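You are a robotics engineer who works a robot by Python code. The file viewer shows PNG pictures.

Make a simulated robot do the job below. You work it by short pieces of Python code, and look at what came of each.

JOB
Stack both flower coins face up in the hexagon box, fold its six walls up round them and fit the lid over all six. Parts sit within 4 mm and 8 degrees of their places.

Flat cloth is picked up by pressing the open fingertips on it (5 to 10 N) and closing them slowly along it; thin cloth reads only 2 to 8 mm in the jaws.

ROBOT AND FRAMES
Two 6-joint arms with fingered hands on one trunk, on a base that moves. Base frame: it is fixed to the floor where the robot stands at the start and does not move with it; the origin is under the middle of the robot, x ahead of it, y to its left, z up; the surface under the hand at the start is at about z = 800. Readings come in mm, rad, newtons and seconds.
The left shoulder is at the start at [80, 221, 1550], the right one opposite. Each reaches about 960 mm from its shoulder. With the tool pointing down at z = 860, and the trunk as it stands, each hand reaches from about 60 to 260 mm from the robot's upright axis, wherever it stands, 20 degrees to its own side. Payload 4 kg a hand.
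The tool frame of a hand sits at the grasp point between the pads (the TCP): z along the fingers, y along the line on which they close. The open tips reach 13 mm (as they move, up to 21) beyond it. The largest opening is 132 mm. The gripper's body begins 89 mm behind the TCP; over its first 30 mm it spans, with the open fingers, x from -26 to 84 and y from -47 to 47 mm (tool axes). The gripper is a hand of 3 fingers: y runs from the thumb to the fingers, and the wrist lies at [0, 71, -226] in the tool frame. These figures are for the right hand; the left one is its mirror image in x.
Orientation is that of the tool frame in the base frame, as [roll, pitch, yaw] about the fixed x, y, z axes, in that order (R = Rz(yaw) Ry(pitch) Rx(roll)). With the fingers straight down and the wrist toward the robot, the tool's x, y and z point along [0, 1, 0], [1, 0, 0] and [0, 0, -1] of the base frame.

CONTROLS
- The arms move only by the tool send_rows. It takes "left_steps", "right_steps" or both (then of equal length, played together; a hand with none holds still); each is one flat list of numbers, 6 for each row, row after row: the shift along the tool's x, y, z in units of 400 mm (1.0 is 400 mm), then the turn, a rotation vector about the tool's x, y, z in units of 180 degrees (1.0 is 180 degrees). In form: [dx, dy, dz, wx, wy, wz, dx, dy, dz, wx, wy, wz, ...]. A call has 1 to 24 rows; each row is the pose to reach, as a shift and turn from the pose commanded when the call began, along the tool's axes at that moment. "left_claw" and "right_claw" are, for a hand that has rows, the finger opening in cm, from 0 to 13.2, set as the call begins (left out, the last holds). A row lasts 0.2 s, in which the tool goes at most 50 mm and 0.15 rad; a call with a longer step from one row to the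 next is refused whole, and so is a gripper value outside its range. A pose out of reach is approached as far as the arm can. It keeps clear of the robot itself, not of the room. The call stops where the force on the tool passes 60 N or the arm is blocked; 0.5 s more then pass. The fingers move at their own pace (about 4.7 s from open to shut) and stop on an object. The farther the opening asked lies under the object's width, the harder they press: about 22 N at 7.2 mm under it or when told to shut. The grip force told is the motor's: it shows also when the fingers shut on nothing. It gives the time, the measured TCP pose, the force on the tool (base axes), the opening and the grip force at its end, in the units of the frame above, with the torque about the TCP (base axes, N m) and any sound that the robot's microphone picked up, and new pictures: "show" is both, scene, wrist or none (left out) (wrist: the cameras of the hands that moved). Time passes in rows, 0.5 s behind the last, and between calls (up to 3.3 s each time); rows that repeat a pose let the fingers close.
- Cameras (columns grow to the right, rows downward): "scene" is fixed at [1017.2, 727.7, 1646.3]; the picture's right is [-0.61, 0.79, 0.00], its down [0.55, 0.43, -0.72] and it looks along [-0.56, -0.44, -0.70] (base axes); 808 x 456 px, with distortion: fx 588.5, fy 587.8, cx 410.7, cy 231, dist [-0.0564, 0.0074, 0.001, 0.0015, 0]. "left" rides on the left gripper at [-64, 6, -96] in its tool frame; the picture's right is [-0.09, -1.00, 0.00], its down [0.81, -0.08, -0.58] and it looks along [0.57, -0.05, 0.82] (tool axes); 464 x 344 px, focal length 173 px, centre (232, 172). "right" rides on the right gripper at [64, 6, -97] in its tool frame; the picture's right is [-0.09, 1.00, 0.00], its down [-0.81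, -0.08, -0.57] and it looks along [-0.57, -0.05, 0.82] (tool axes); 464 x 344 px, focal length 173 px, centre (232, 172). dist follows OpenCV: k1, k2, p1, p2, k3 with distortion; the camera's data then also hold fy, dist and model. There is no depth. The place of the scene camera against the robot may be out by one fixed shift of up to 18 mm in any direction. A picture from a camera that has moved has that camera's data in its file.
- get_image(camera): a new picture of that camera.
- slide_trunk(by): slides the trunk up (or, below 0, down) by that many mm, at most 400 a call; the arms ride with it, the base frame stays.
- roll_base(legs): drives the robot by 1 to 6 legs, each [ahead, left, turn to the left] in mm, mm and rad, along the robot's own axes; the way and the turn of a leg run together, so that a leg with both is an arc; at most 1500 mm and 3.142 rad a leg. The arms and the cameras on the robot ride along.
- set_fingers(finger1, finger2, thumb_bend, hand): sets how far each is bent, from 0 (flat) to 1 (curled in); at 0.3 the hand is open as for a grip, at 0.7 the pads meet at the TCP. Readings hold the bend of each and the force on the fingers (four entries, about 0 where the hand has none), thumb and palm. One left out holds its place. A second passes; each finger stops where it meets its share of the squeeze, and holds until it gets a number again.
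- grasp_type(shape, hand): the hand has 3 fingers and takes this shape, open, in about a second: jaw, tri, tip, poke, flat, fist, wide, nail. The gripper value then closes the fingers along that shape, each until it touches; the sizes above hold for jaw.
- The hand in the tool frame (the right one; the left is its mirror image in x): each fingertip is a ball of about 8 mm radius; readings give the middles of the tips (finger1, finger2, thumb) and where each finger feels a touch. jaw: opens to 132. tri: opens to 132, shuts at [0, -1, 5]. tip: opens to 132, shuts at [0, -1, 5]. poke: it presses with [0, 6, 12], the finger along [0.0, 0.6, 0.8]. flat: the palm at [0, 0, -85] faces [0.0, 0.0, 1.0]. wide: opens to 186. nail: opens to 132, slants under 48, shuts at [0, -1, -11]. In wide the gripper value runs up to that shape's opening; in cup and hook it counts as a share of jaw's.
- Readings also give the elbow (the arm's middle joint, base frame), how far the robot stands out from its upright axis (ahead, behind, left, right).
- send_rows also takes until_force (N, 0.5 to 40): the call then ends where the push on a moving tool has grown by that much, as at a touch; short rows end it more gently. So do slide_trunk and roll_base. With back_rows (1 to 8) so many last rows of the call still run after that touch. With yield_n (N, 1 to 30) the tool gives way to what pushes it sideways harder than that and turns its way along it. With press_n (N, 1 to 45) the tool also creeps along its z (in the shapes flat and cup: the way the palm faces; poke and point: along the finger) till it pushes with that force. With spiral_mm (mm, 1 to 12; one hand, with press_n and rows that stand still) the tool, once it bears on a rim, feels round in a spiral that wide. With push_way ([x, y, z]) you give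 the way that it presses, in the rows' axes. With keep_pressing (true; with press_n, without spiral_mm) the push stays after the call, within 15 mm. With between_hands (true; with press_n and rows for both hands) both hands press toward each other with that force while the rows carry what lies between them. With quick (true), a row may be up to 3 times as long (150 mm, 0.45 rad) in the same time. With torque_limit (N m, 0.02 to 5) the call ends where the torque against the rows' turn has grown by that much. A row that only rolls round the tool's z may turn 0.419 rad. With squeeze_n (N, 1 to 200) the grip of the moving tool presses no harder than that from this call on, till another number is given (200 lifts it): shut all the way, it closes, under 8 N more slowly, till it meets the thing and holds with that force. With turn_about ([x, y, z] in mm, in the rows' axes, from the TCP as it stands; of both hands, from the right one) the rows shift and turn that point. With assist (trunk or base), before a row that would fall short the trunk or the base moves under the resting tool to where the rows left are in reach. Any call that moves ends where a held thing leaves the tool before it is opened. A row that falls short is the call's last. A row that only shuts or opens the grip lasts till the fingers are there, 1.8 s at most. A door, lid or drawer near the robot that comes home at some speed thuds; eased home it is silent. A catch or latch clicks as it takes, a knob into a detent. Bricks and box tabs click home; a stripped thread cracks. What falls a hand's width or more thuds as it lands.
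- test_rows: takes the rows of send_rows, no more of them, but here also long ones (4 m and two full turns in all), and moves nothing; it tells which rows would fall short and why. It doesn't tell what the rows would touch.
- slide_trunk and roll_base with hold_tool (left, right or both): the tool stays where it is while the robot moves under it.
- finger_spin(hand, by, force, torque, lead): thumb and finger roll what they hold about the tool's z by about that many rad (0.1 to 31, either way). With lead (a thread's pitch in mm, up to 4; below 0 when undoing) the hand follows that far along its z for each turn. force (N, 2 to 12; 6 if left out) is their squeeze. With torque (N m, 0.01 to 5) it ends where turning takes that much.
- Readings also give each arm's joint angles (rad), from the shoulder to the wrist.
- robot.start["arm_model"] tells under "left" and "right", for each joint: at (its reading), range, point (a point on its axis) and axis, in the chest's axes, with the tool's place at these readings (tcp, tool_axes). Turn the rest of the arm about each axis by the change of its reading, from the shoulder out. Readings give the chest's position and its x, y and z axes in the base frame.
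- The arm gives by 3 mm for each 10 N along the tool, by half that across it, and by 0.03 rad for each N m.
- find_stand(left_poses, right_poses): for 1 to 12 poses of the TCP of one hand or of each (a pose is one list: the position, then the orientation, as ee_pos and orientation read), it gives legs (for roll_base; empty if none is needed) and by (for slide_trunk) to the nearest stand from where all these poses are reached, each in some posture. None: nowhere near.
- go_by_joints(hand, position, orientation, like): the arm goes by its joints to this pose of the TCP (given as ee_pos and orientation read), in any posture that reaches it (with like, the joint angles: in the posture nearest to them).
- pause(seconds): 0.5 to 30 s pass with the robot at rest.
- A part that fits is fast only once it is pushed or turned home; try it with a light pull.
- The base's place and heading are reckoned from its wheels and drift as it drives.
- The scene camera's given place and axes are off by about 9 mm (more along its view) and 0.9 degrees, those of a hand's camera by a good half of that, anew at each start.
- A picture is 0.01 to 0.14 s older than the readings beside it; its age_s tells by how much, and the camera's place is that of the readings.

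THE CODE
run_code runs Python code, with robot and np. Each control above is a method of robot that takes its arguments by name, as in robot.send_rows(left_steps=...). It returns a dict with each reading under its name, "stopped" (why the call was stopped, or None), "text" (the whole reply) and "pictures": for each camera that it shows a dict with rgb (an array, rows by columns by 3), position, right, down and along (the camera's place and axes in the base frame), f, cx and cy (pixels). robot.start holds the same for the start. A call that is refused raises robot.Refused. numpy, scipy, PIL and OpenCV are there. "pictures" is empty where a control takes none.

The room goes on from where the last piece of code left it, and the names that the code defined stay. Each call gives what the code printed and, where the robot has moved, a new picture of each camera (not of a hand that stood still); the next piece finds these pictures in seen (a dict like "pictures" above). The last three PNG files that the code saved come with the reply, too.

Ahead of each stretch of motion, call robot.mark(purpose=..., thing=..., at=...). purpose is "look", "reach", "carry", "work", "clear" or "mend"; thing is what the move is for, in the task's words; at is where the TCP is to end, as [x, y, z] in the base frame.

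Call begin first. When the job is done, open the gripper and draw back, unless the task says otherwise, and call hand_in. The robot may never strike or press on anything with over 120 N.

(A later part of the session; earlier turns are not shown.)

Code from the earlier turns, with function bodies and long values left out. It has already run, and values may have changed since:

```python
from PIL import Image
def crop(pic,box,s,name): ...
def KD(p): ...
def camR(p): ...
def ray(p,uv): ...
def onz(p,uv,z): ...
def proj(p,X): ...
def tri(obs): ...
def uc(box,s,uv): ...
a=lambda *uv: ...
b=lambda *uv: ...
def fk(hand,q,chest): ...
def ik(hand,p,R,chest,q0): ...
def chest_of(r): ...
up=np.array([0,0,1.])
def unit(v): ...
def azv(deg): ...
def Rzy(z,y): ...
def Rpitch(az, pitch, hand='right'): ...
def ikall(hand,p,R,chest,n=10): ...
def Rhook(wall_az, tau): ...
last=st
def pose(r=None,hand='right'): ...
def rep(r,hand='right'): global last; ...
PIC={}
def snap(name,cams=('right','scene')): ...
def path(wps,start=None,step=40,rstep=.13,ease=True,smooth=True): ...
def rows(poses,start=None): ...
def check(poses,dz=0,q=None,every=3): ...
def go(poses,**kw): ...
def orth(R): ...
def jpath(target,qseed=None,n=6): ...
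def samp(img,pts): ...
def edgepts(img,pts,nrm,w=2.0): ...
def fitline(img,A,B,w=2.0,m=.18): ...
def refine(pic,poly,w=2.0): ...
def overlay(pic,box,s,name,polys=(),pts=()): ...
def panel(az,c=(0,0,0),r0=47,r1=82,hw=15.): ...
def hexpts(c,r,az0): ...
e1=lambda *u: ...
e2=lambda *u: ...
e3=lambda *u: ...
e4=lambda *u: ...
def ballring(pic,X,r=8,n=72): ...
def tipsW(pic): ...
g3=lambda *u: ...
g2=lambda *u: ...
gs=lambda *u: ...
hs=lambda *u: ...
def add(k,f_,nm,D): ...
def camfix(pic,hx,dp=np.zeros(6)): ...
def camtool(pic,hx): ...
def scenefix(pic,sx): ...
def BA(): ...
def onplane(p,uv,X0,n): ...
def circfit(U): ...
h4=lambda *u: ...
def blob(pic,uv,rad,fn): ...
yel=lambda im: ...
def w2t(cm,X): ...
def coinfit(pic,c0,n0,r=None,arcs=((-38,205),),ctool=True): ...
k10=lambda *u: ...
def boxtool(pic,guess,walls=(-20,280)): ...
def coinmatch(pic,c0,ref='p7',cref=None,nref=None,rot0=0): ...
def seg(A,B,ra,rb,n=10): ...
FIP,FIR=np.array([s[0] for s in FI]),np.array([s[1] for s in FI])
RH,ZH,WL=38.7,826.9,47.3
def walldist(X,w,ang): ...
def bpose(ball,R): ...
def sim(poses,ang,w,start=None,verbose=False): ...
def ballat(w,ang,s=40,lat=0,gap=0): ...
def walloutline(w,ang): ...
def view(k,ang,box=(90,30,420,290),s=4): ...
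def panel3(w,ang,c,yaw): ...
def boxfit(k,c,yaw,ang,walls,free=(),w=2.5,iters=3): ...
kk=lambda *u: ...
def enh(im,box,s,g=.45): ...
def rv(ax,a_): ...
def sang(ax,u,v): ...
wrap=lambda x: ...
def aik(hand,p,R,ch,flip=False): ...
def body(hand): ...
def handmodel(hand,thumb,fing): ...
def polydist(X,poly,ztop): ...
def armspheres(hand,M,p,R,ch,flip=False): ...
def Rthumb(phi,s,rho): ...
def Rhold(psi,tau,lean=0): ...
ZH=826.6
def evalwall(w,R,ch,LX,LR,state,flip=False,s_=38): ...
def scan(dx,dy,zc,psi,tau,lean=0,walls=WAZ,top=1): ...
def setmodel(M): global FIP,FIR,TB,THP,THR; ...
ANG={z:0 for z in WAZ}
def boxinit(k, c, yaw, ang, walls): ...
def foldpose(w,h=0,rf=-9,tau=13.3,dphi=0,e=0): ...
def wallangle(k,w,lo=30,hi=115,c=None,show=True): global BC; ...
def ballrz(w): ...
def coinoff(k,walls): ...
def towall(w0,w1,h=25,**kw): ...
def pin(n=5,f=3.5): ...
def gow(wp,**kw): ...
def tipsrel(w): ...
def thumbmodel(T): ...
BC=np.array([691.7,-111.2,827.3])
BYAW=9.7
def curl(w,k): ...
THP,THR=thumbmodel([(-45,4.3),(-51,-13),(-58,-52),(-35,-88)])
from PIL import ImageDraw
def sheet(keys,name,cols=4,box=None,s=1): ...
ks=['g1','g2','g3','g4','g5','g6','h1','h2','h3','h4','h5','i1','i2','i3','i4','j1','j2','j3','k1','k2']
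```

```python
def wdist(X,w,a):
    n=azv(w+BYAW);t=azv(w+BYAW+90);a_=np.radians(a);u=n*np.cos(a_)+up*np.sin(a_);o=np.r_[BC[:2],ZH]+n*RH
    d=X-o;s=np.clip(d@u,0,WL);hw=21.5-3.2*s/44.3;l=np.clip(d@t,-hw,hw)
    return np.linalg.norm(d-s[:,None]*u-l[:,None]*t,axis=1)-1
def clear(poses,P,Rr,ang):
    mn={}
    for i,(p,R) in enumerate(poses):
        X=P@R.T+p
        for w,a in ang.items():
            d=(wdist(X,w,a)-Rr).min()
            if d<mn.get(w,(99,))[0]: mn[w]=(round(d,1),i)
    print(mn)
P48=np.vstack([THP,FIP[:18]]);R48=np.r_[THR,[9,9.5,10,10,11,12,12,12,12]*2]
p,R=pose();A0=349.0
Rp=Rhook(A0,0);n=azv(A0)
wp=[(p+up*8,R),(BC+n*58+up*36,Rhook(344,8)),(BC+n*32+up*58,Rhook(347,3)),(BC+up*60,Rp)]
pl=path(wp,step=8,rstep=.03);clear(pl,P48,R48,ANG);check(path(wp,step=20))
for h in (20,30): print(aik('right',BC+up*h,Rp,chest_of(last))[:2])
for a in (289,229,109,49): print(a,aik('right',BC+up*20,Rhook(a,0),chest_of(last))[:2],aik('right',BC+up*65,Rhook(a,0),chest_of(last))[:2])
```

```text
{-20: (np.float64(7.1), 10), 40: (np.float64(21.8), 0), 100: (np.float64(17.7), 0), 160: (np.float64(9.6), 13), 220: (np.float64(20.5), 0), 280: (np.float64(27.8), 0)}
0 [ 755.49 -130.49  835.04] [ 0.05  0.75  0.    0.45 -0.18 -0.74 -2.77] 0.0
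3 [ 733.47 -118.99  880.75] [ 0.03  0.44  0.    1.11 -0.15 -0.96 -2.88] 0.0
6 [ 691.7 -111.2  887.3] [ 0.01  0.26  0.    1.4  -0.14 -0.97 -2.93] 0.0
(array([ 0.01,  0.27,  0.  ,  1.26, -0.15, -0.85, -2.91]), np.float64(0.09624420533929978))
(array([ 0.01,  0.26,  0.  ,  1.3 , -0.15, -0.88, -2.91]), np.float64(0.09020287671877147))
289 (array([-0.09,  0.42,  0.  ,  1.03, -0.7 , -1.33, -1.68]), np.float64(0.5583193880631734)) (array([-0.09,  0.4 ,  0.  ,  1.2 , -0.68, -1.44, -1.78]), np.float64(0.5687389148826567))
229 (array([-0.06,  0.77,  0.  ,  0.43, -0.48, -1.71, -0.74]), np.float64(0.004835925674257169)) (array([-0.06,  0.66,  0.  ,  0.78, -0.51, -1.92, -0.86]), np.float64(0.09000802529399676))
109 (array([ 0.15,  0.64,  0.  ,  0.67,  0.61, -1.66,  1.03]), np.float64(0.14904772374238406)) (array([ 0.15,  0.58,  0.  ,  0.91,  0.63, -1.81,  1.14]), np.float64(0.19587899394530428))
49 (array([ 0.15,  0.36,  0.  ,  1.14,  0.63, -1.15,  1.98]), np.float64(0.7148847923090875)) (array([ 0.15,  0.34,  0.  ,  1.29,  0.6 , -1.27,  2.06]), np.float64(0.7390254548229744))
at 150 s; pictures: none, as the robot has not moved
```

```python
robot.mark(purpose='reach',thing='two opposite walls of the hexagon box',at=[float(v) for v in BC+up*22])
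gow(wp,step=16)
rep(robot.grasp_type(shape='wide',hand='right'))
snap('n1');view('n1',ANG,box=(100,20,400,280))
c_,y_,a_=boxfit('n1',BC,BYAW,ANG,(40,100,220,280),free=(40,100,220,280));print(a_)
```

```text
t 151.0 stopped stopped in row 3 (right hand): the held thing left the tool; the commanded pose is now the measured one | p [ 750.4 -125.1  856.5] z [-0.13  0.04 -0.99] y [-0.95  0.27  0.14] | F [0.9, -0.3, -0.2] T [0.02, -0.02, 0.0] | open 103.5 grip 0.1
   q [0.042, 0.553, 0.0, 0.878, -0.155, -0.888, -2.84] tips [[12.3, 74.3, 4.8], [-12.4, 74.2, 5.1], [-0.7, -43.1, 4.9]] ff [0.0, 0.1, 0.0, 0.0, 0.0, 0.0] bend [0.3, 0.3, 0.49] chest [72.4, 132.9, 1475.7]
   extra {"right joints allow a turn about the tool's z of": [0.873, 0.0], 'stopped in row 3 (right hand)': 'the held thing left the tool; the commanded pose is now the measured one'}
t 152.8 stopped None | p [ 690.3 -111.8  886.2] z [-0.  0. -1.] y [-0.98  0.2   0.  ] | F [0.3, 0.0, 0.0] T [0.0, 0.0, 0.0] | open 105.1 grip 0.0
   q [0.016, 0.243, 0.0, 1.417, -0.133, -0.974, -2.929] tips [[12.3, 74.3, 4.8], [-12.4, 74.2, 5.1], [0.2, -45.3, 5.2]] ff [0.0, 0.0, 0.0, 0.1, 0.0, 0.0] bend [0.3, 0.3, 0.48] chest [71.8, 132.9, 1475.7]
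   extra {"right joints allow a turn about the tool's z of": [5.934, 0.0]}
t 153.7 stopped None | p [ 690.1 -111.8  886.4] z [-0.  0. -1.] y [-0.98  0.2   0.  ] | F [-0.3, -0.6, 0.5] T [-0.01, 0.04, 0.02] | open 185.7 grip 0.0
   q [0.017, 0.243, 0.0, 1.419, -0.133, -0.974, -2.929] tips [[11.6, 102.4, -12.0], [-12.3, 101.0, -12.0], [0.6, -101.7, -13.2]] ff [0.0, 0.0, 0.1, 0.0, 0.0, 0.1] bend [0.02, 0.03, 0.16] chest [71.6, 133.0, 1475.7]
box [ 691.3  -110.22  826.96    9.41   48.85   50.92   49.38   50.76] rms 0.88
{-20: np.float64(51.0), 40: np.float64(48.84645002790029), 100: np.float64(50.915418867418644), 160: np.float64(50.5), 220: np.float64(49.3816683867885), 280: np.float64(50.75683419121572)}
at 154 s; pictures: scene, right, a.png, b.png
```

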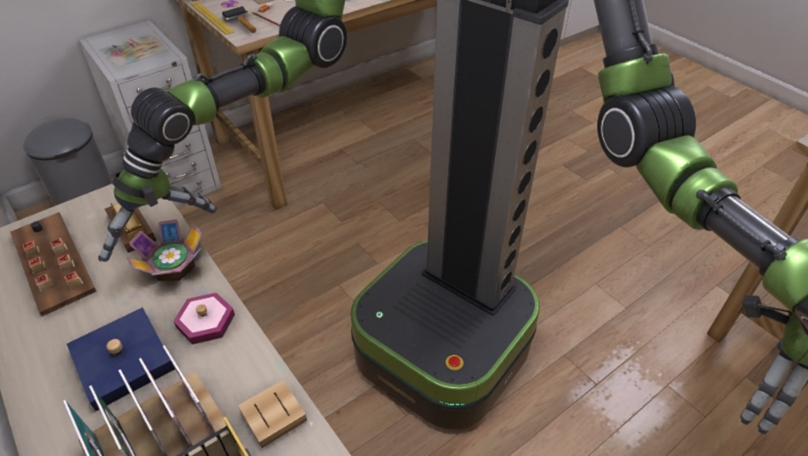

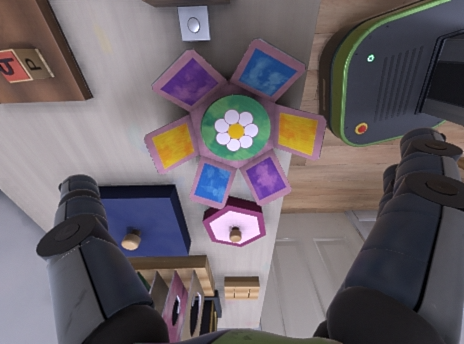

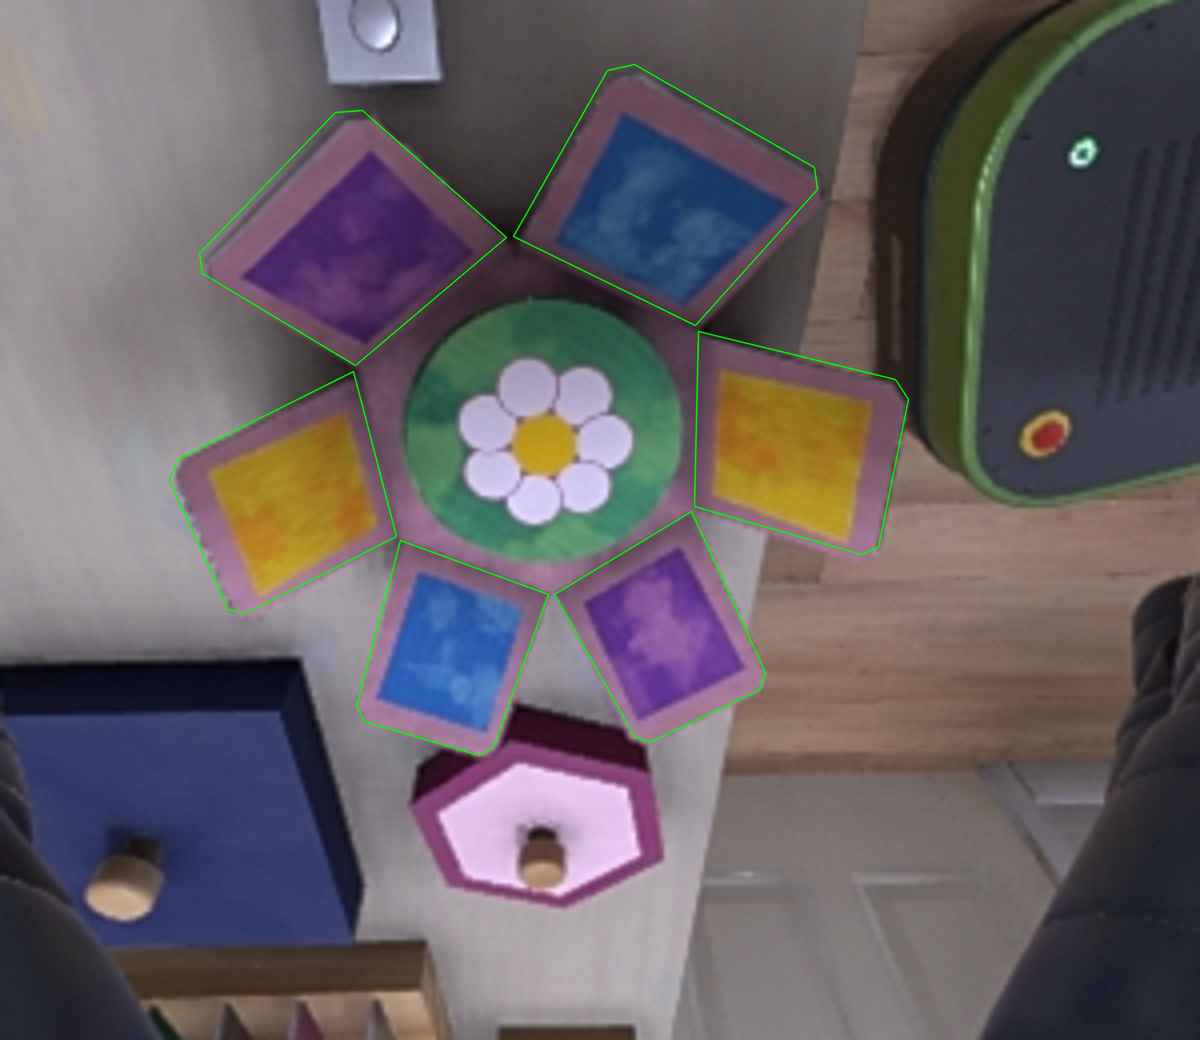

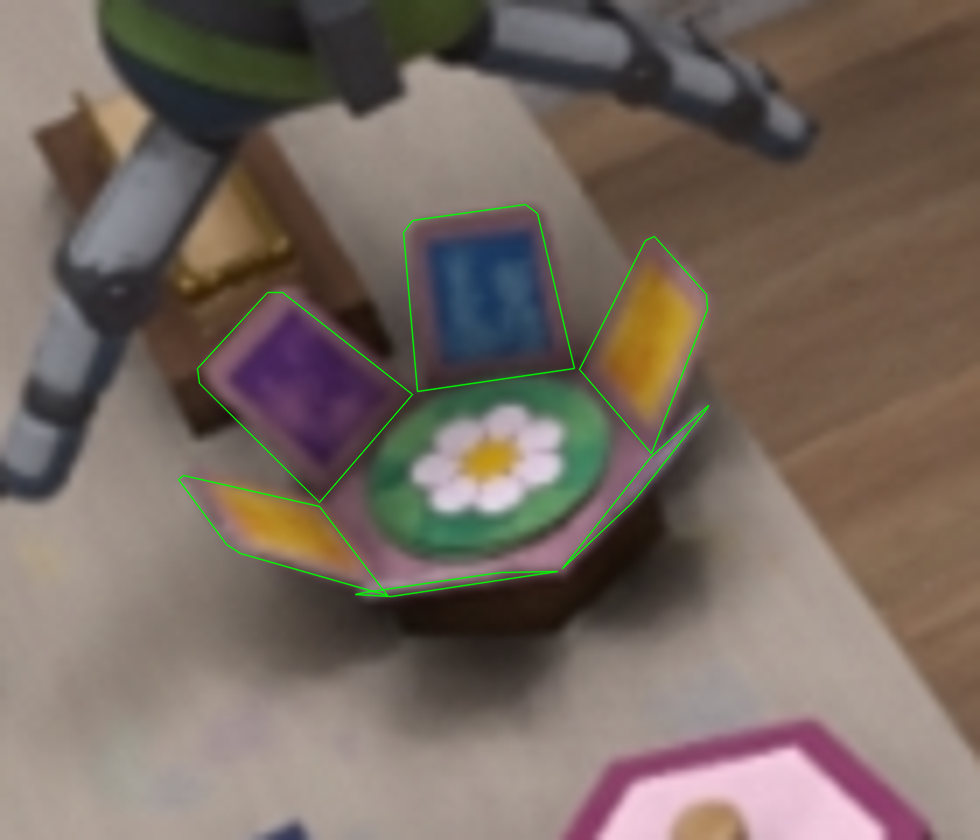

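```python
c_,y_,a_=boxfit('n1',c_,y_,a_,tuple(ANG),free=tuple(ANG));ANG=a_;BYAW=y_;BC=np.r_[c_[:2],827.3]
coinoff('n1',tuple(ANG))
Rp=Rhook(340+BYAW,0)
go(path([(BC+up*21,Rp)],step=14),right_claw=15.6,squeeze_n=4)
snap('n2');view('n2',ANG,box=(80,20,400,300))
```

```text
box [ 691.29 -110.29  826.89    9.4    51.85   48.72   50.66   51.84   49.51   50.89] rms 0.83
box [ 691.29 -110.29  826.89    9.4 ] rms 0.83
coin offset [-2.37 -1.59  4.4 ]
t 155.2 stopped None | p [ 691.4 -110.7  847.8] z [ 0. -0. -1.] y [-0.98  0.18 -0.  ] | F [0.1, 0.0, 0.7] T [0.02, 0.01, 0.02] | open 156.4 grip 0.1
   q [0.012, 0.255, 0.0, 1.29, -0.141, -0.855, -2.923] tips [[12.3, 85.4, -1.1], [-11.5, 85.9, -1.5], [0.3, -86.7, -3.6]] ff [0.0, 0.0, 0.0, 0.0, 0.2, 0.0] bend [0.19, 0.19, 0.31] chest [71.6, 133.0, 1475.7]
   extra {"right joints allow a turn about the tool's z of": [2.269, 0.0]}
at 155 s; pictures: scene, right, a.png, b.png
```

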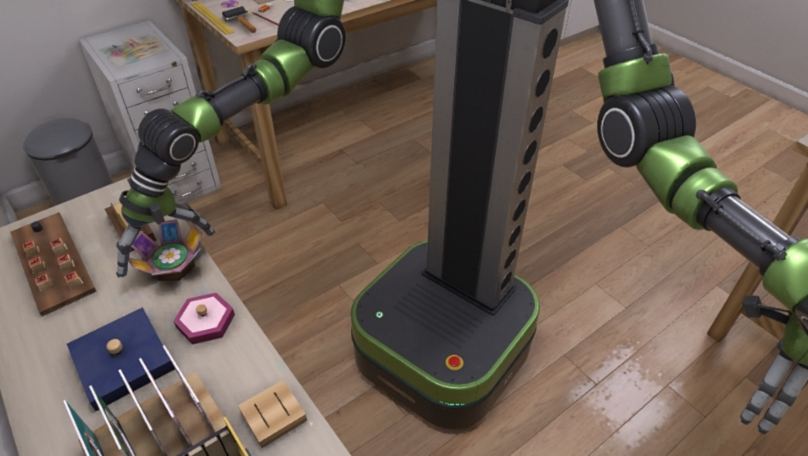

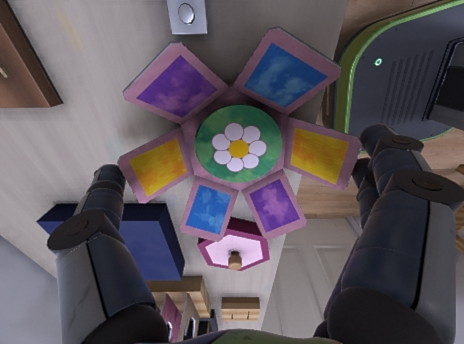

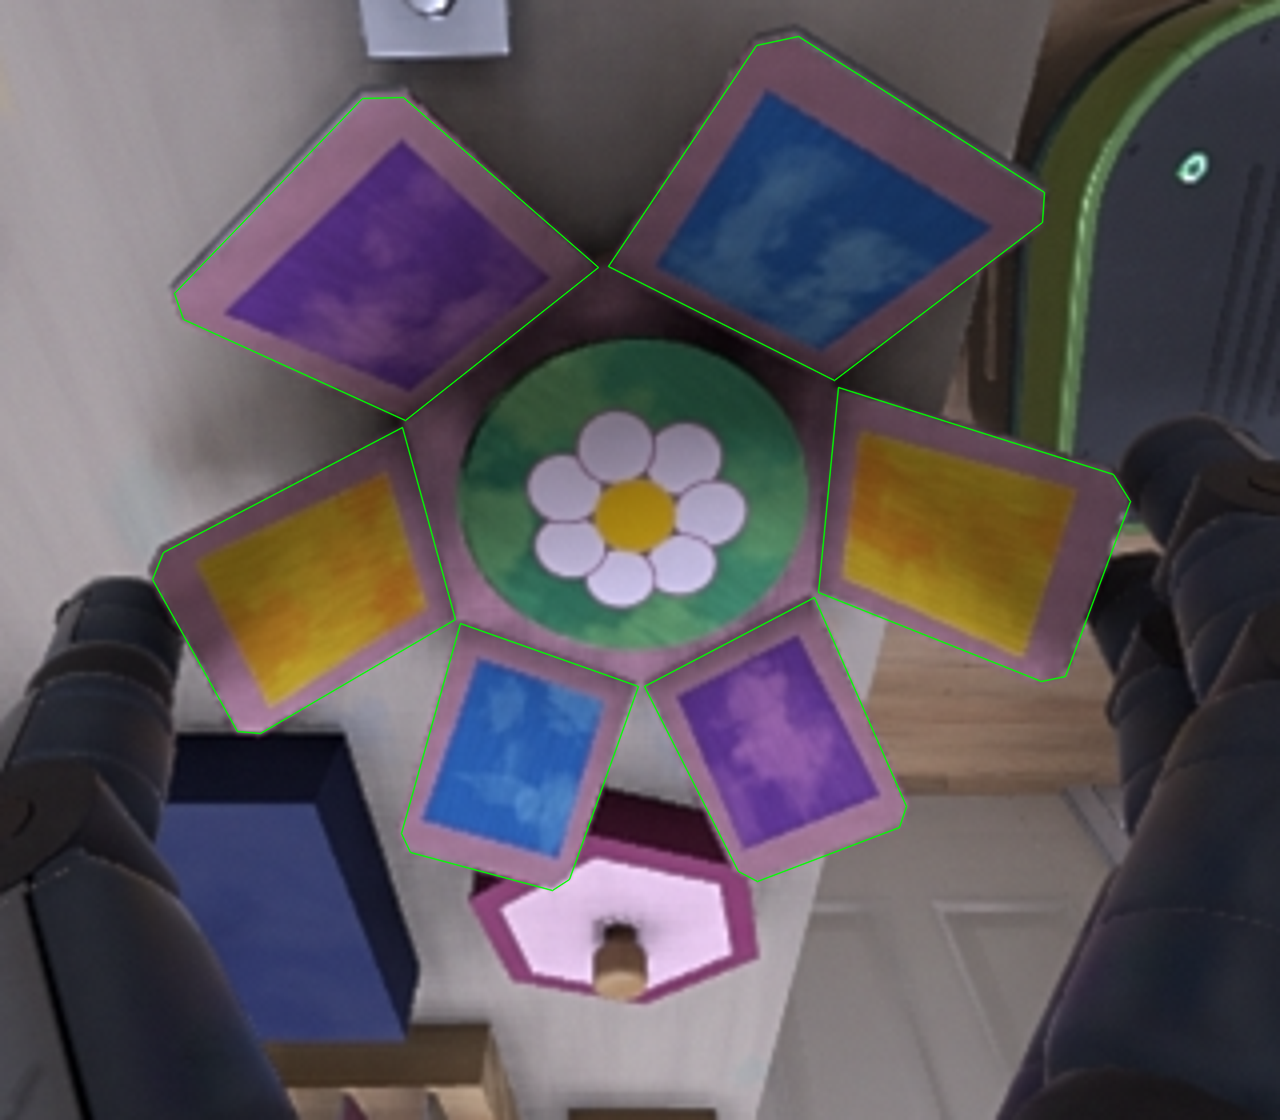

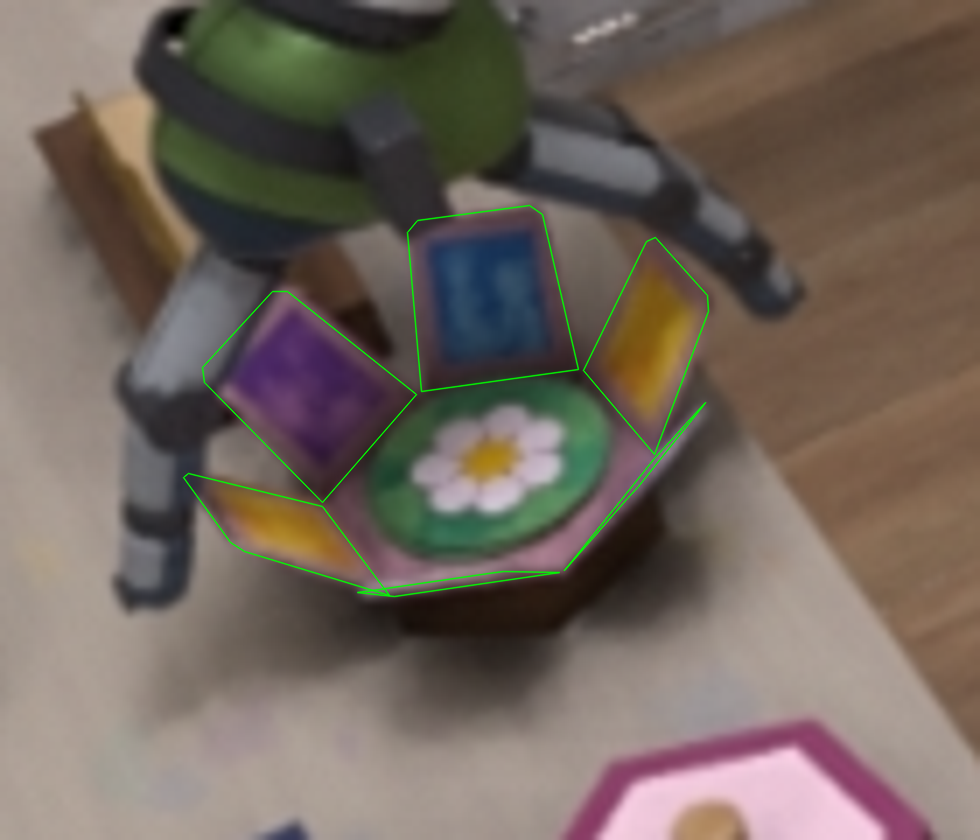

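```python
coinoff('n2',tuple(ANG))
robot.mark(purpose='work',thing='two opposite walls of the hexagon box',at=[float(v) for v in BC+up*30])
hs=[21,22.5,25,27.5,29.5,31,32,32.5,32.5,32,31,30]
go([(BC+up*h,Rp) for h in hs],right_claw=7.6)
snap('n3');A_=dict(ANG)
for w in (-20,160): A_[w]=wallangle('n3',w,40,150)
view('n3',A_,box=(80,20,400,300))
```

```text
box [ 691.42 -110.72  827.12    9.32] rms 1.07
coin offset [-2.36 -1.68  4.4 ]
t 157.9 stopped None | p [ 692.3 -107.8  859.8] z [ 0. -0. -1.] y [-0.98  0.18 -0.  ] | F [-0.1, 0.2, -0.4] T [0.01, 0.02, -0.01] | open 70.1 grip 1.5
   q [0.01, 0.251, 0.0, 1.326, -0.14, -0.888, -2.925] tips [[12.3, 43.2, 5.6], [-12.5, 42.7, 5.2], [0.3, -43.5, 4.6]] ff [0.2, 0.2, 0.0, 0.0, 0.4, 0.0] bend [0.49, 0.49, 0.49] chest [71.6, 133.0, 1475.7]
   extra {'right_touch': [None, None, [0.0, -35.6, 4.9]], "right joints allow a turn about the tool's z of": [2.443, 0.0]}
wall -20 angle 96.0 score 2.55 1.02
wall 160 angle 97.5 score 2.07 1.01
at 158 s; pictures: scene, right, a.png, b.png
```

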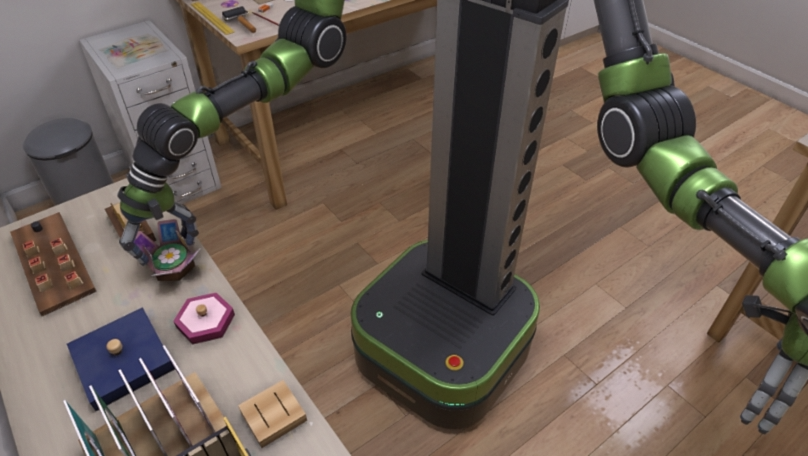

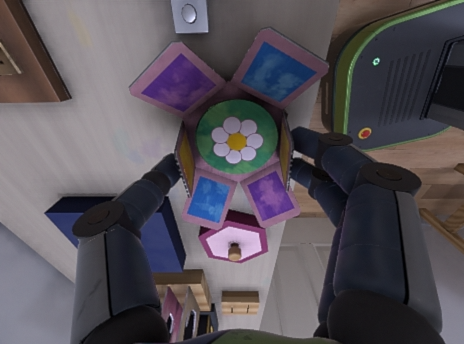

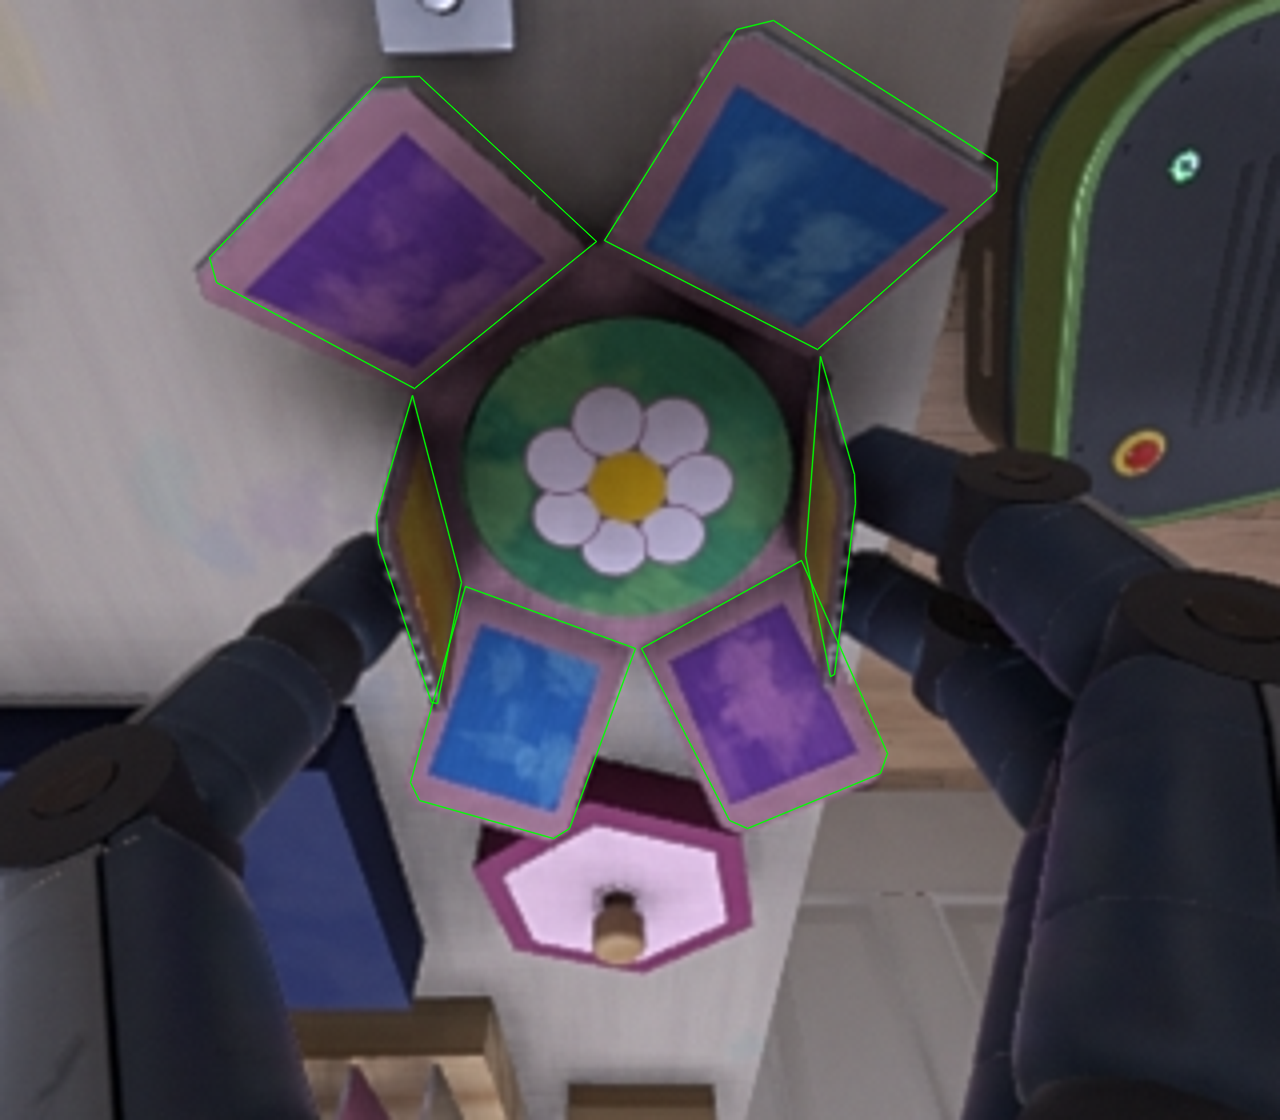

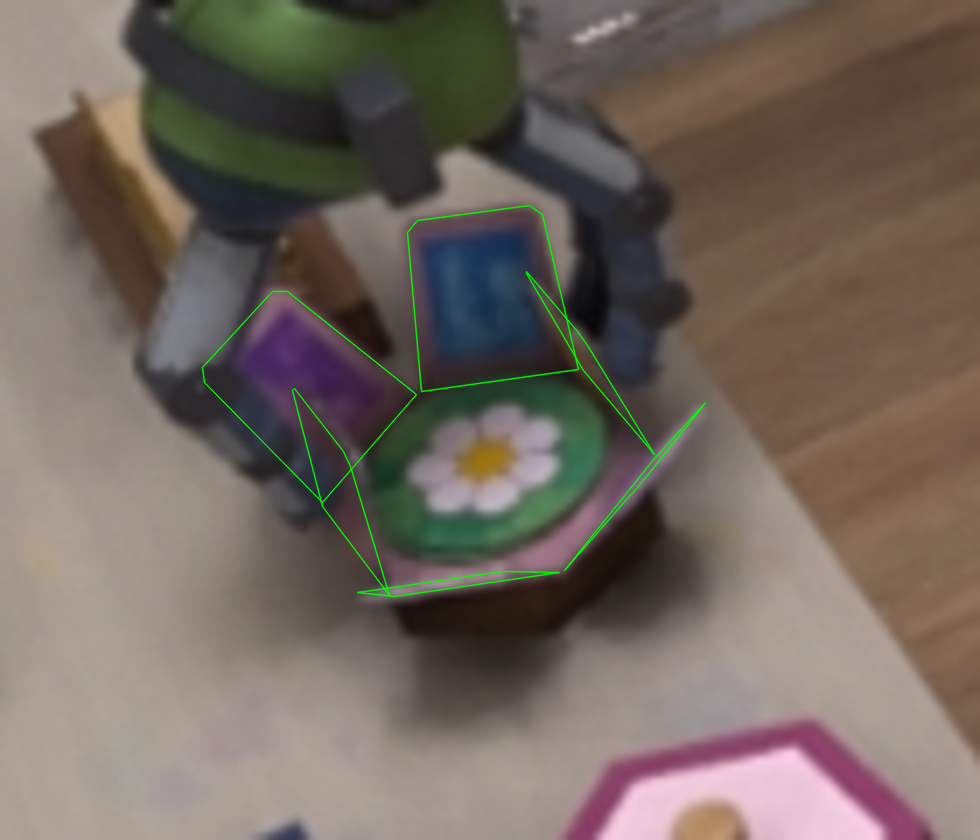

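```python
go([(BC+up*29.5,Rp)]*5,right_claw=4.8)
snap('n4');A_=dict(ANG)
for w in (-20,160): A_[w]=wallangle('n4',w,40,150)
view('n4',A_,box=(80,20,400,300))
```

```text
t 159.5 stopped None | p [ 690.6 -112.1  857.3] z [-0.    0.01 -1.  ] y [-0.98  0.19  0.  ] | F [-0.2, 0.2, 0.3] T [-0.01, -0.04, 0.01] | open 47.0 grip 3.3
   q [0.019, 0.25, 0.0, 1.321, -0.133, -0.881, -2.923] tips [[12.8, 31.5, 4.4], [-12.1, 31.2, 5.1], [-0.2, -30.6, 4.5]] ff [0.2, 0.3, 0.0, 0.1, 0.5, 0.0] bend [0.56, 0.56, 0.56] chest [71.6, 133.0, 1475.7]
   extra {'left_mean force': [0.06, -0.3, -0.15], 'right_mean force': [0.04, -0.02, 0.11], 'right_touch': [None, None, [0.4, -24.9, 9.2]], "right joints allow a turn about the tool's z of": [2.443, 0.0]}
wall -20 angle 127.5 score 2.05 0.97
wall 160 angle 92.5 score 1.63 1.09
at 160 s; pictures: scene, right, a.png, b.png
```

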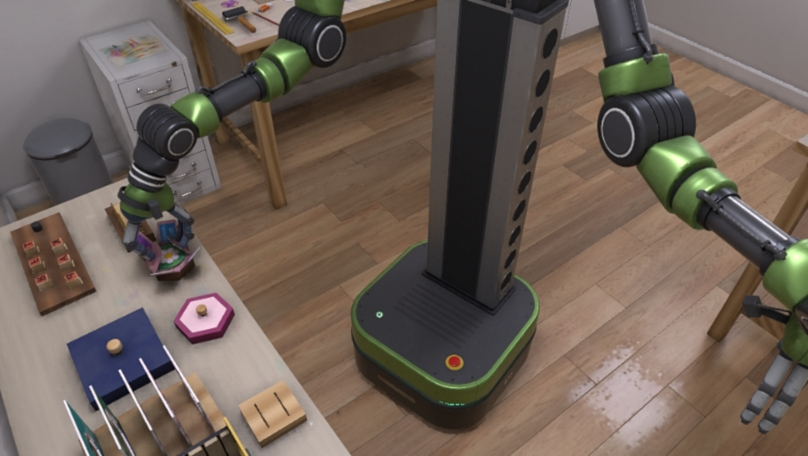

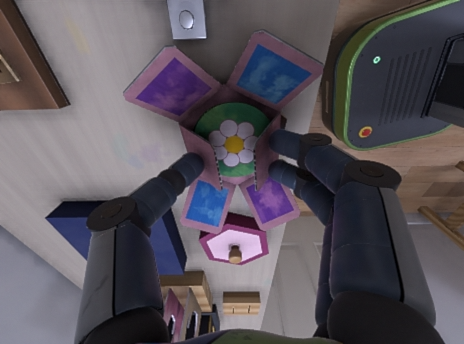

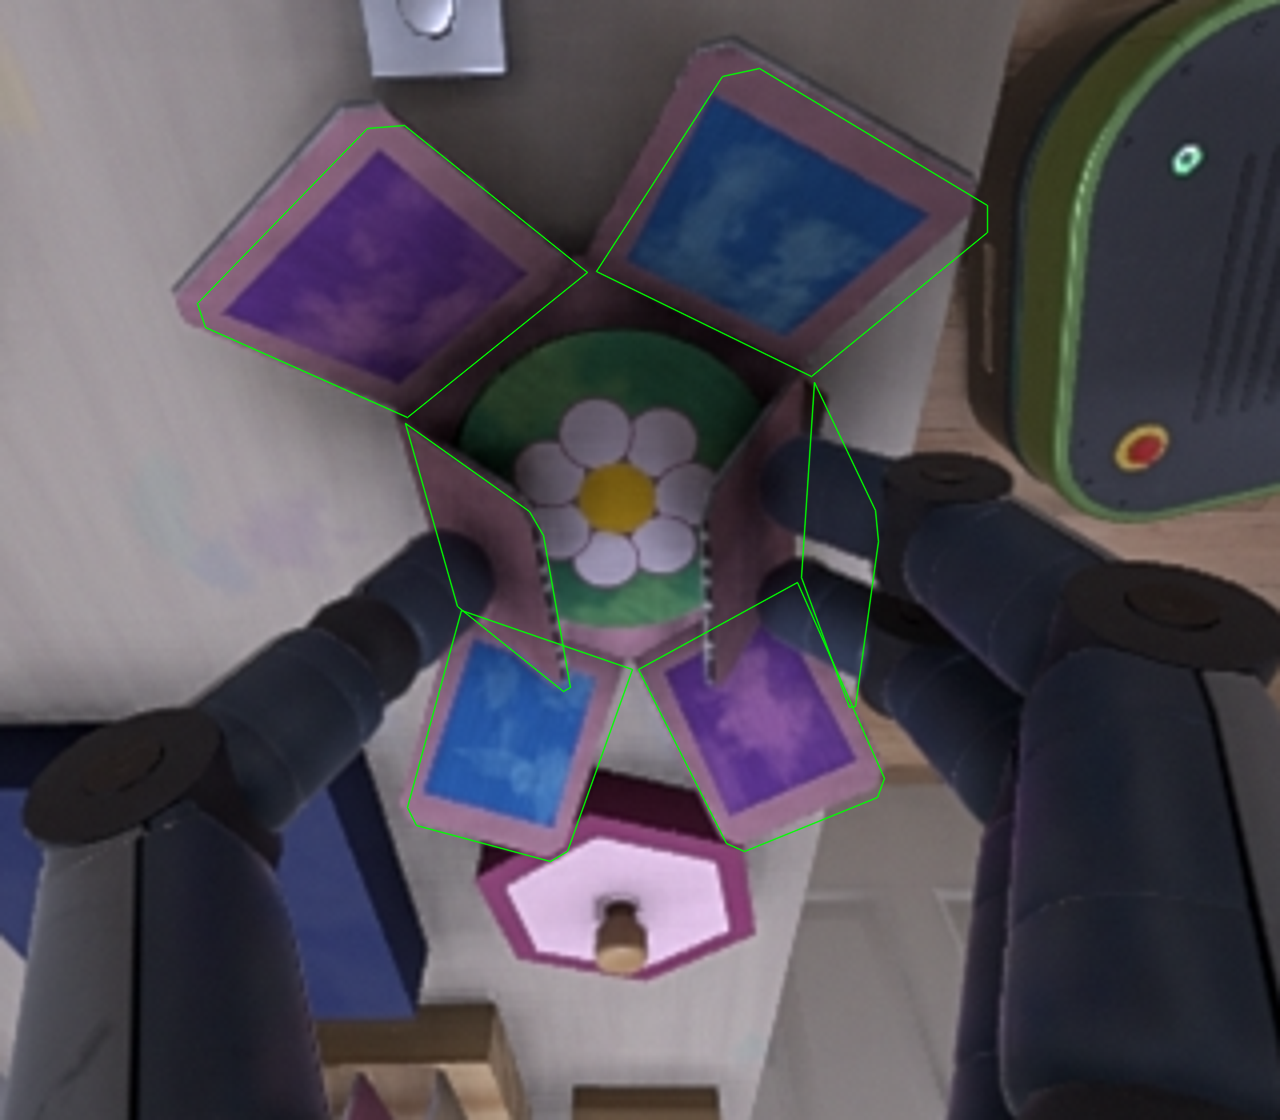

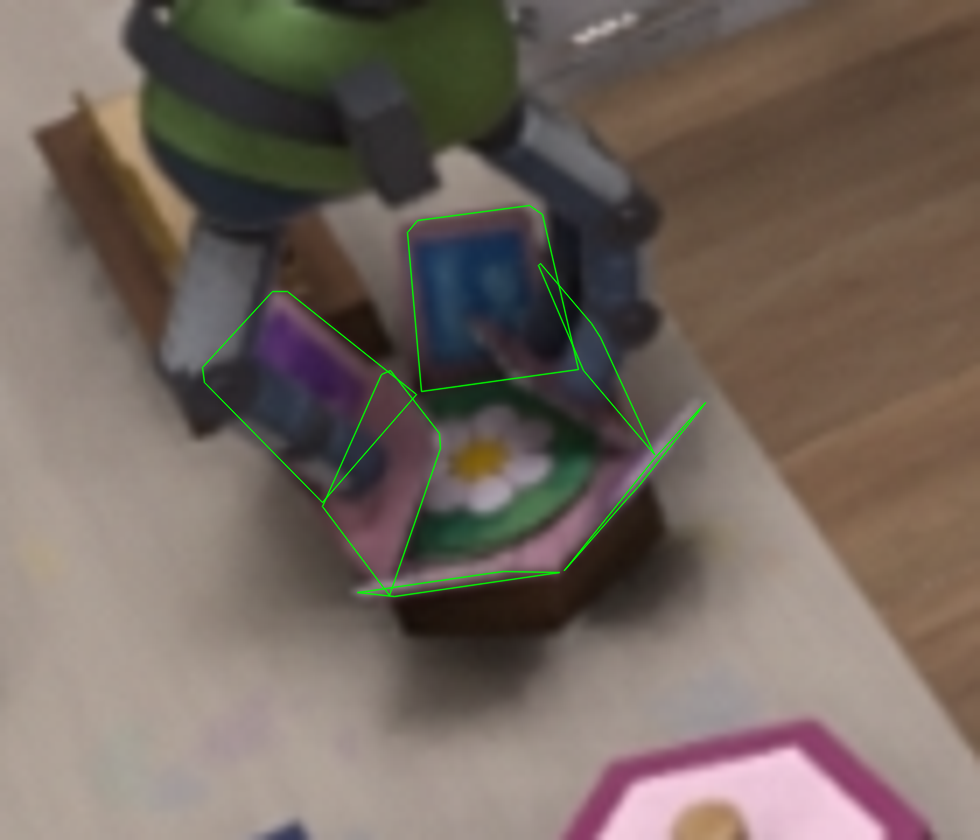

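```python
p,R=pose()
go([(p,R)]*5,right_claw=3.0)
snap('n5');A_=dict(ANG)
c_,y_,_=boxfit('n5',BC,BYAW,ANG,(40,100,220,280))
for w in (-20,160): A_[w]=wallangle('n5',w,115,160,c=c_)
view('n5',A_,box=(80,20,400,300))
```

```text
t 161.4 stopped None | p [ 690.2 -111.8  857.9] z [-0.    0.01 -1.  ] y [-0.98  0.19  0.  ] | F [-0.4, -0.5, 1.8] T [0.03, 0.0, 0.0] | open 32.1 grip 3.7
   q [0.019, 0.25, 0.0, 1.323, -0.133, -0.883, -2.923] tips [[11.7, 22.0, 3.8], [-11.7, 22.6, 4.3], [1.2, -22.0, 2.7]] ff [0.7, 0.6, 0.0, 0.0, 1.1, 0.0] bend [0.62, 0.61, 0.61] chest [71.5, 133.0, 1475.7]
   extra {'left_mean force': [0.1, -0.03, -0.1], 'right_mean force': [-0.16, -0.07, 0.35], 'right_touch': [[11.0, 17.7, 8.4], [-12.6, 17.4, 9.6], [0.3, -16.5, 9.1]], "right joints allow a turn about the tool's z of": [2.443, 0.0]}
box [ 691.97 -111.18  827.4     8.94] rms 5.6
wall -20 angle 138.5 score 2.05 1.32
wall 160 angle 157.0 score 1.73 1.18
at 161 s; pictures: scene, right, a.png, b.png
```

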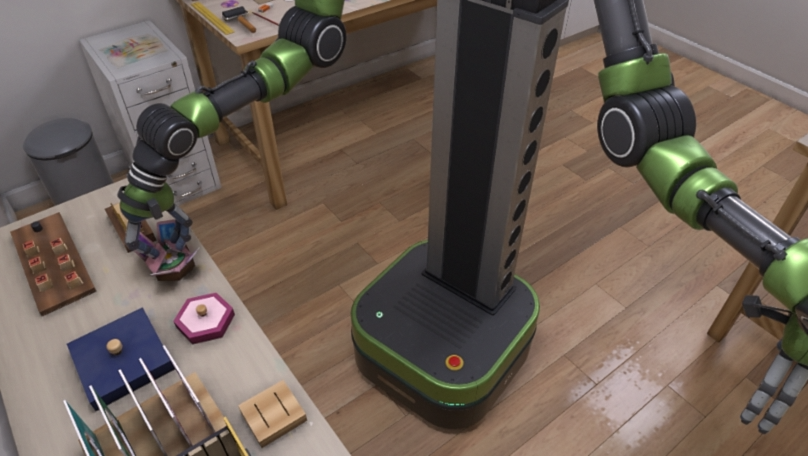

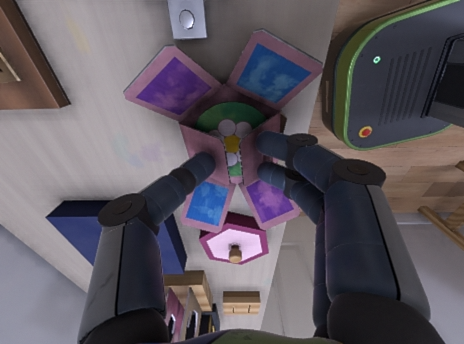

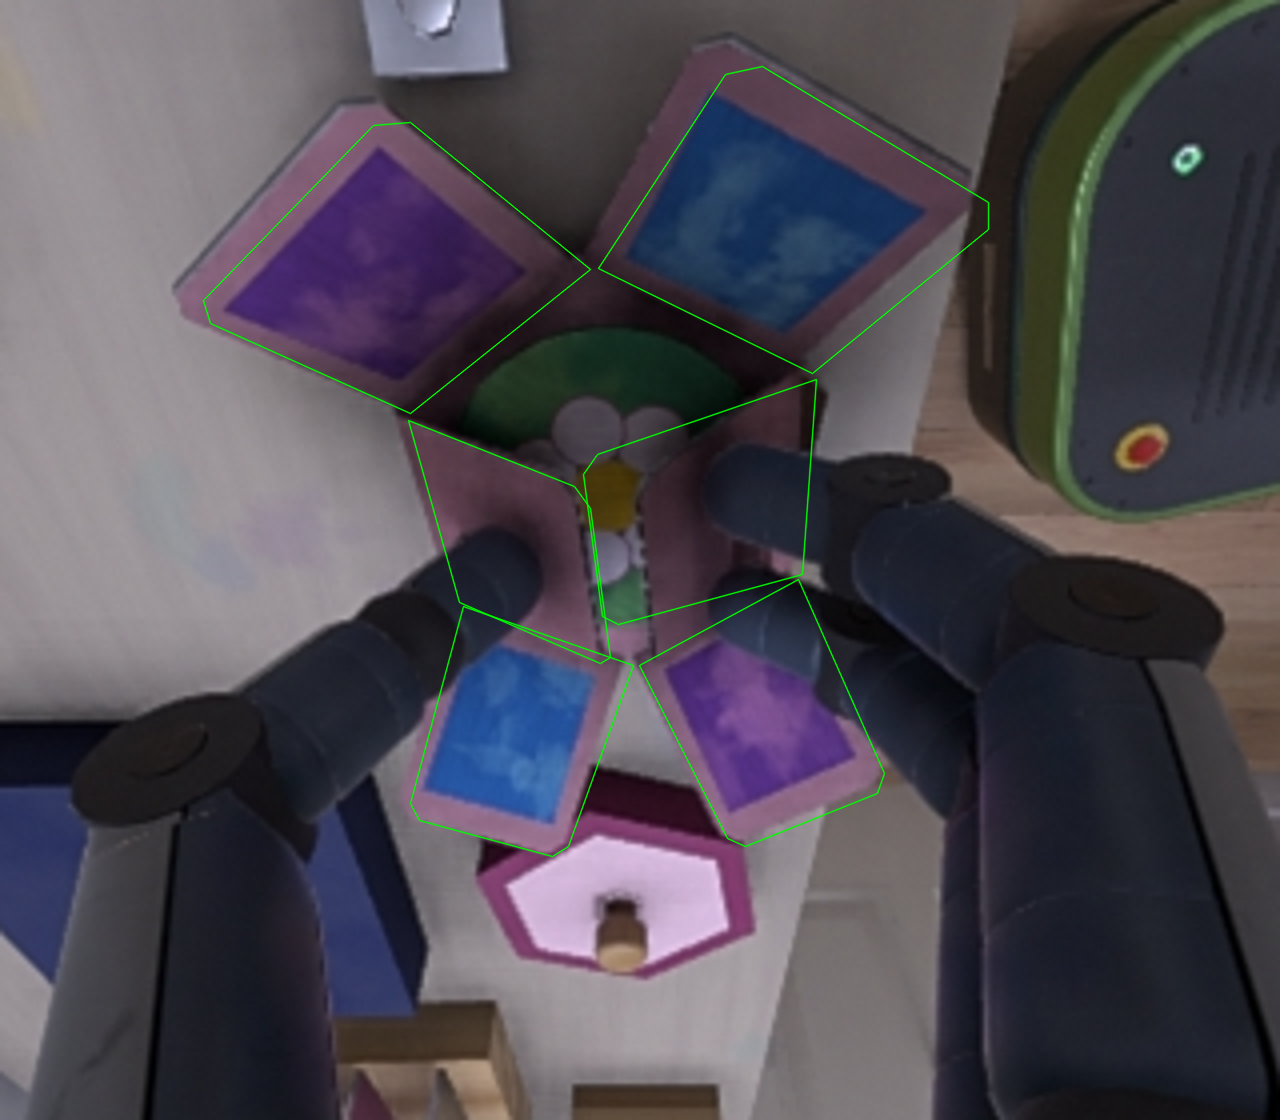

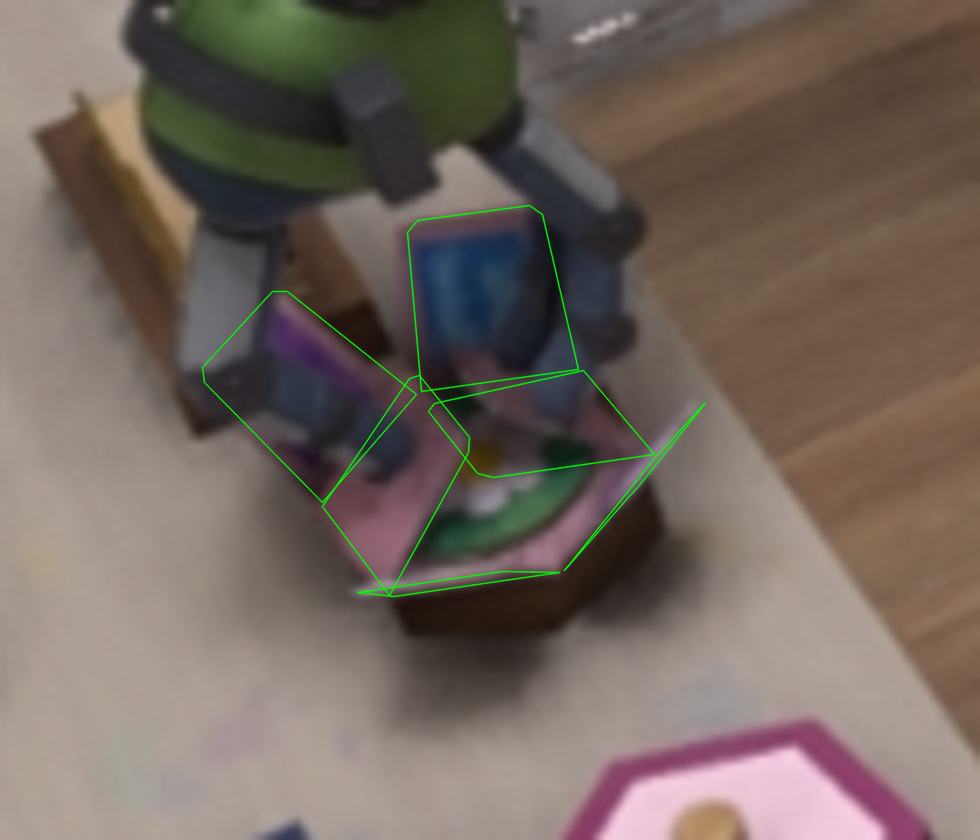

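```python
robot.mark(purpose='clear',thing='two opposite walls of the hexagon box',at=[float(v) for v in pose()[0]])
p,R=pose()
go([(p,R)]*10+[(p+up*h,R) for h in (1,2,3,4)],right_claw=11.0)
snap('n6');A_=dict(ANG)
c_,y_,_=boxfit('n6',BC+[1,-1.5,0],BYAW,ANG,(40,100,220,280),w=4)
for w in (-20,160): A_[w]=wallangle('n6',w,40,120,c=c_)
view('n6',A_,box=(80,20,400,300))
```

```text
t 165.7 stopped None | p [ 690.2 -111.4  860.3] z [-0.    0.01 -1.  ] y [-0.98  0.19  0.  ] | F [0.0, -0.2, -0.8] T [0.01, 0.02, 0.0] | open 108.2 grip 0.1
   q [0.019, 0.246, 0.0, 1.333, -0.133, -0.89, -2.925] tips [[11.7, 62.9, 5.3], [-11.6, 60.8, 5.2], [0.1, -63.7, 4.1]] ff [0.1, 0.1, 0.0, 0.1, 0.1, 0.0] bend [0.37, 0.37, 0.38] chest [71.6, 133.0, 1475.7]
   extra {"right joints allow a turn about the tool's z of": [2.618, 0.0]}
box [ 692.92 -112.35  828.41   10.13] rms 1.05
wall -20 angle 74.5 score 2.21 1.0
wall 160 angle 68.5 score 2.31 1.14
at 166 s; pictures: scene, right, a.png, b.png
```

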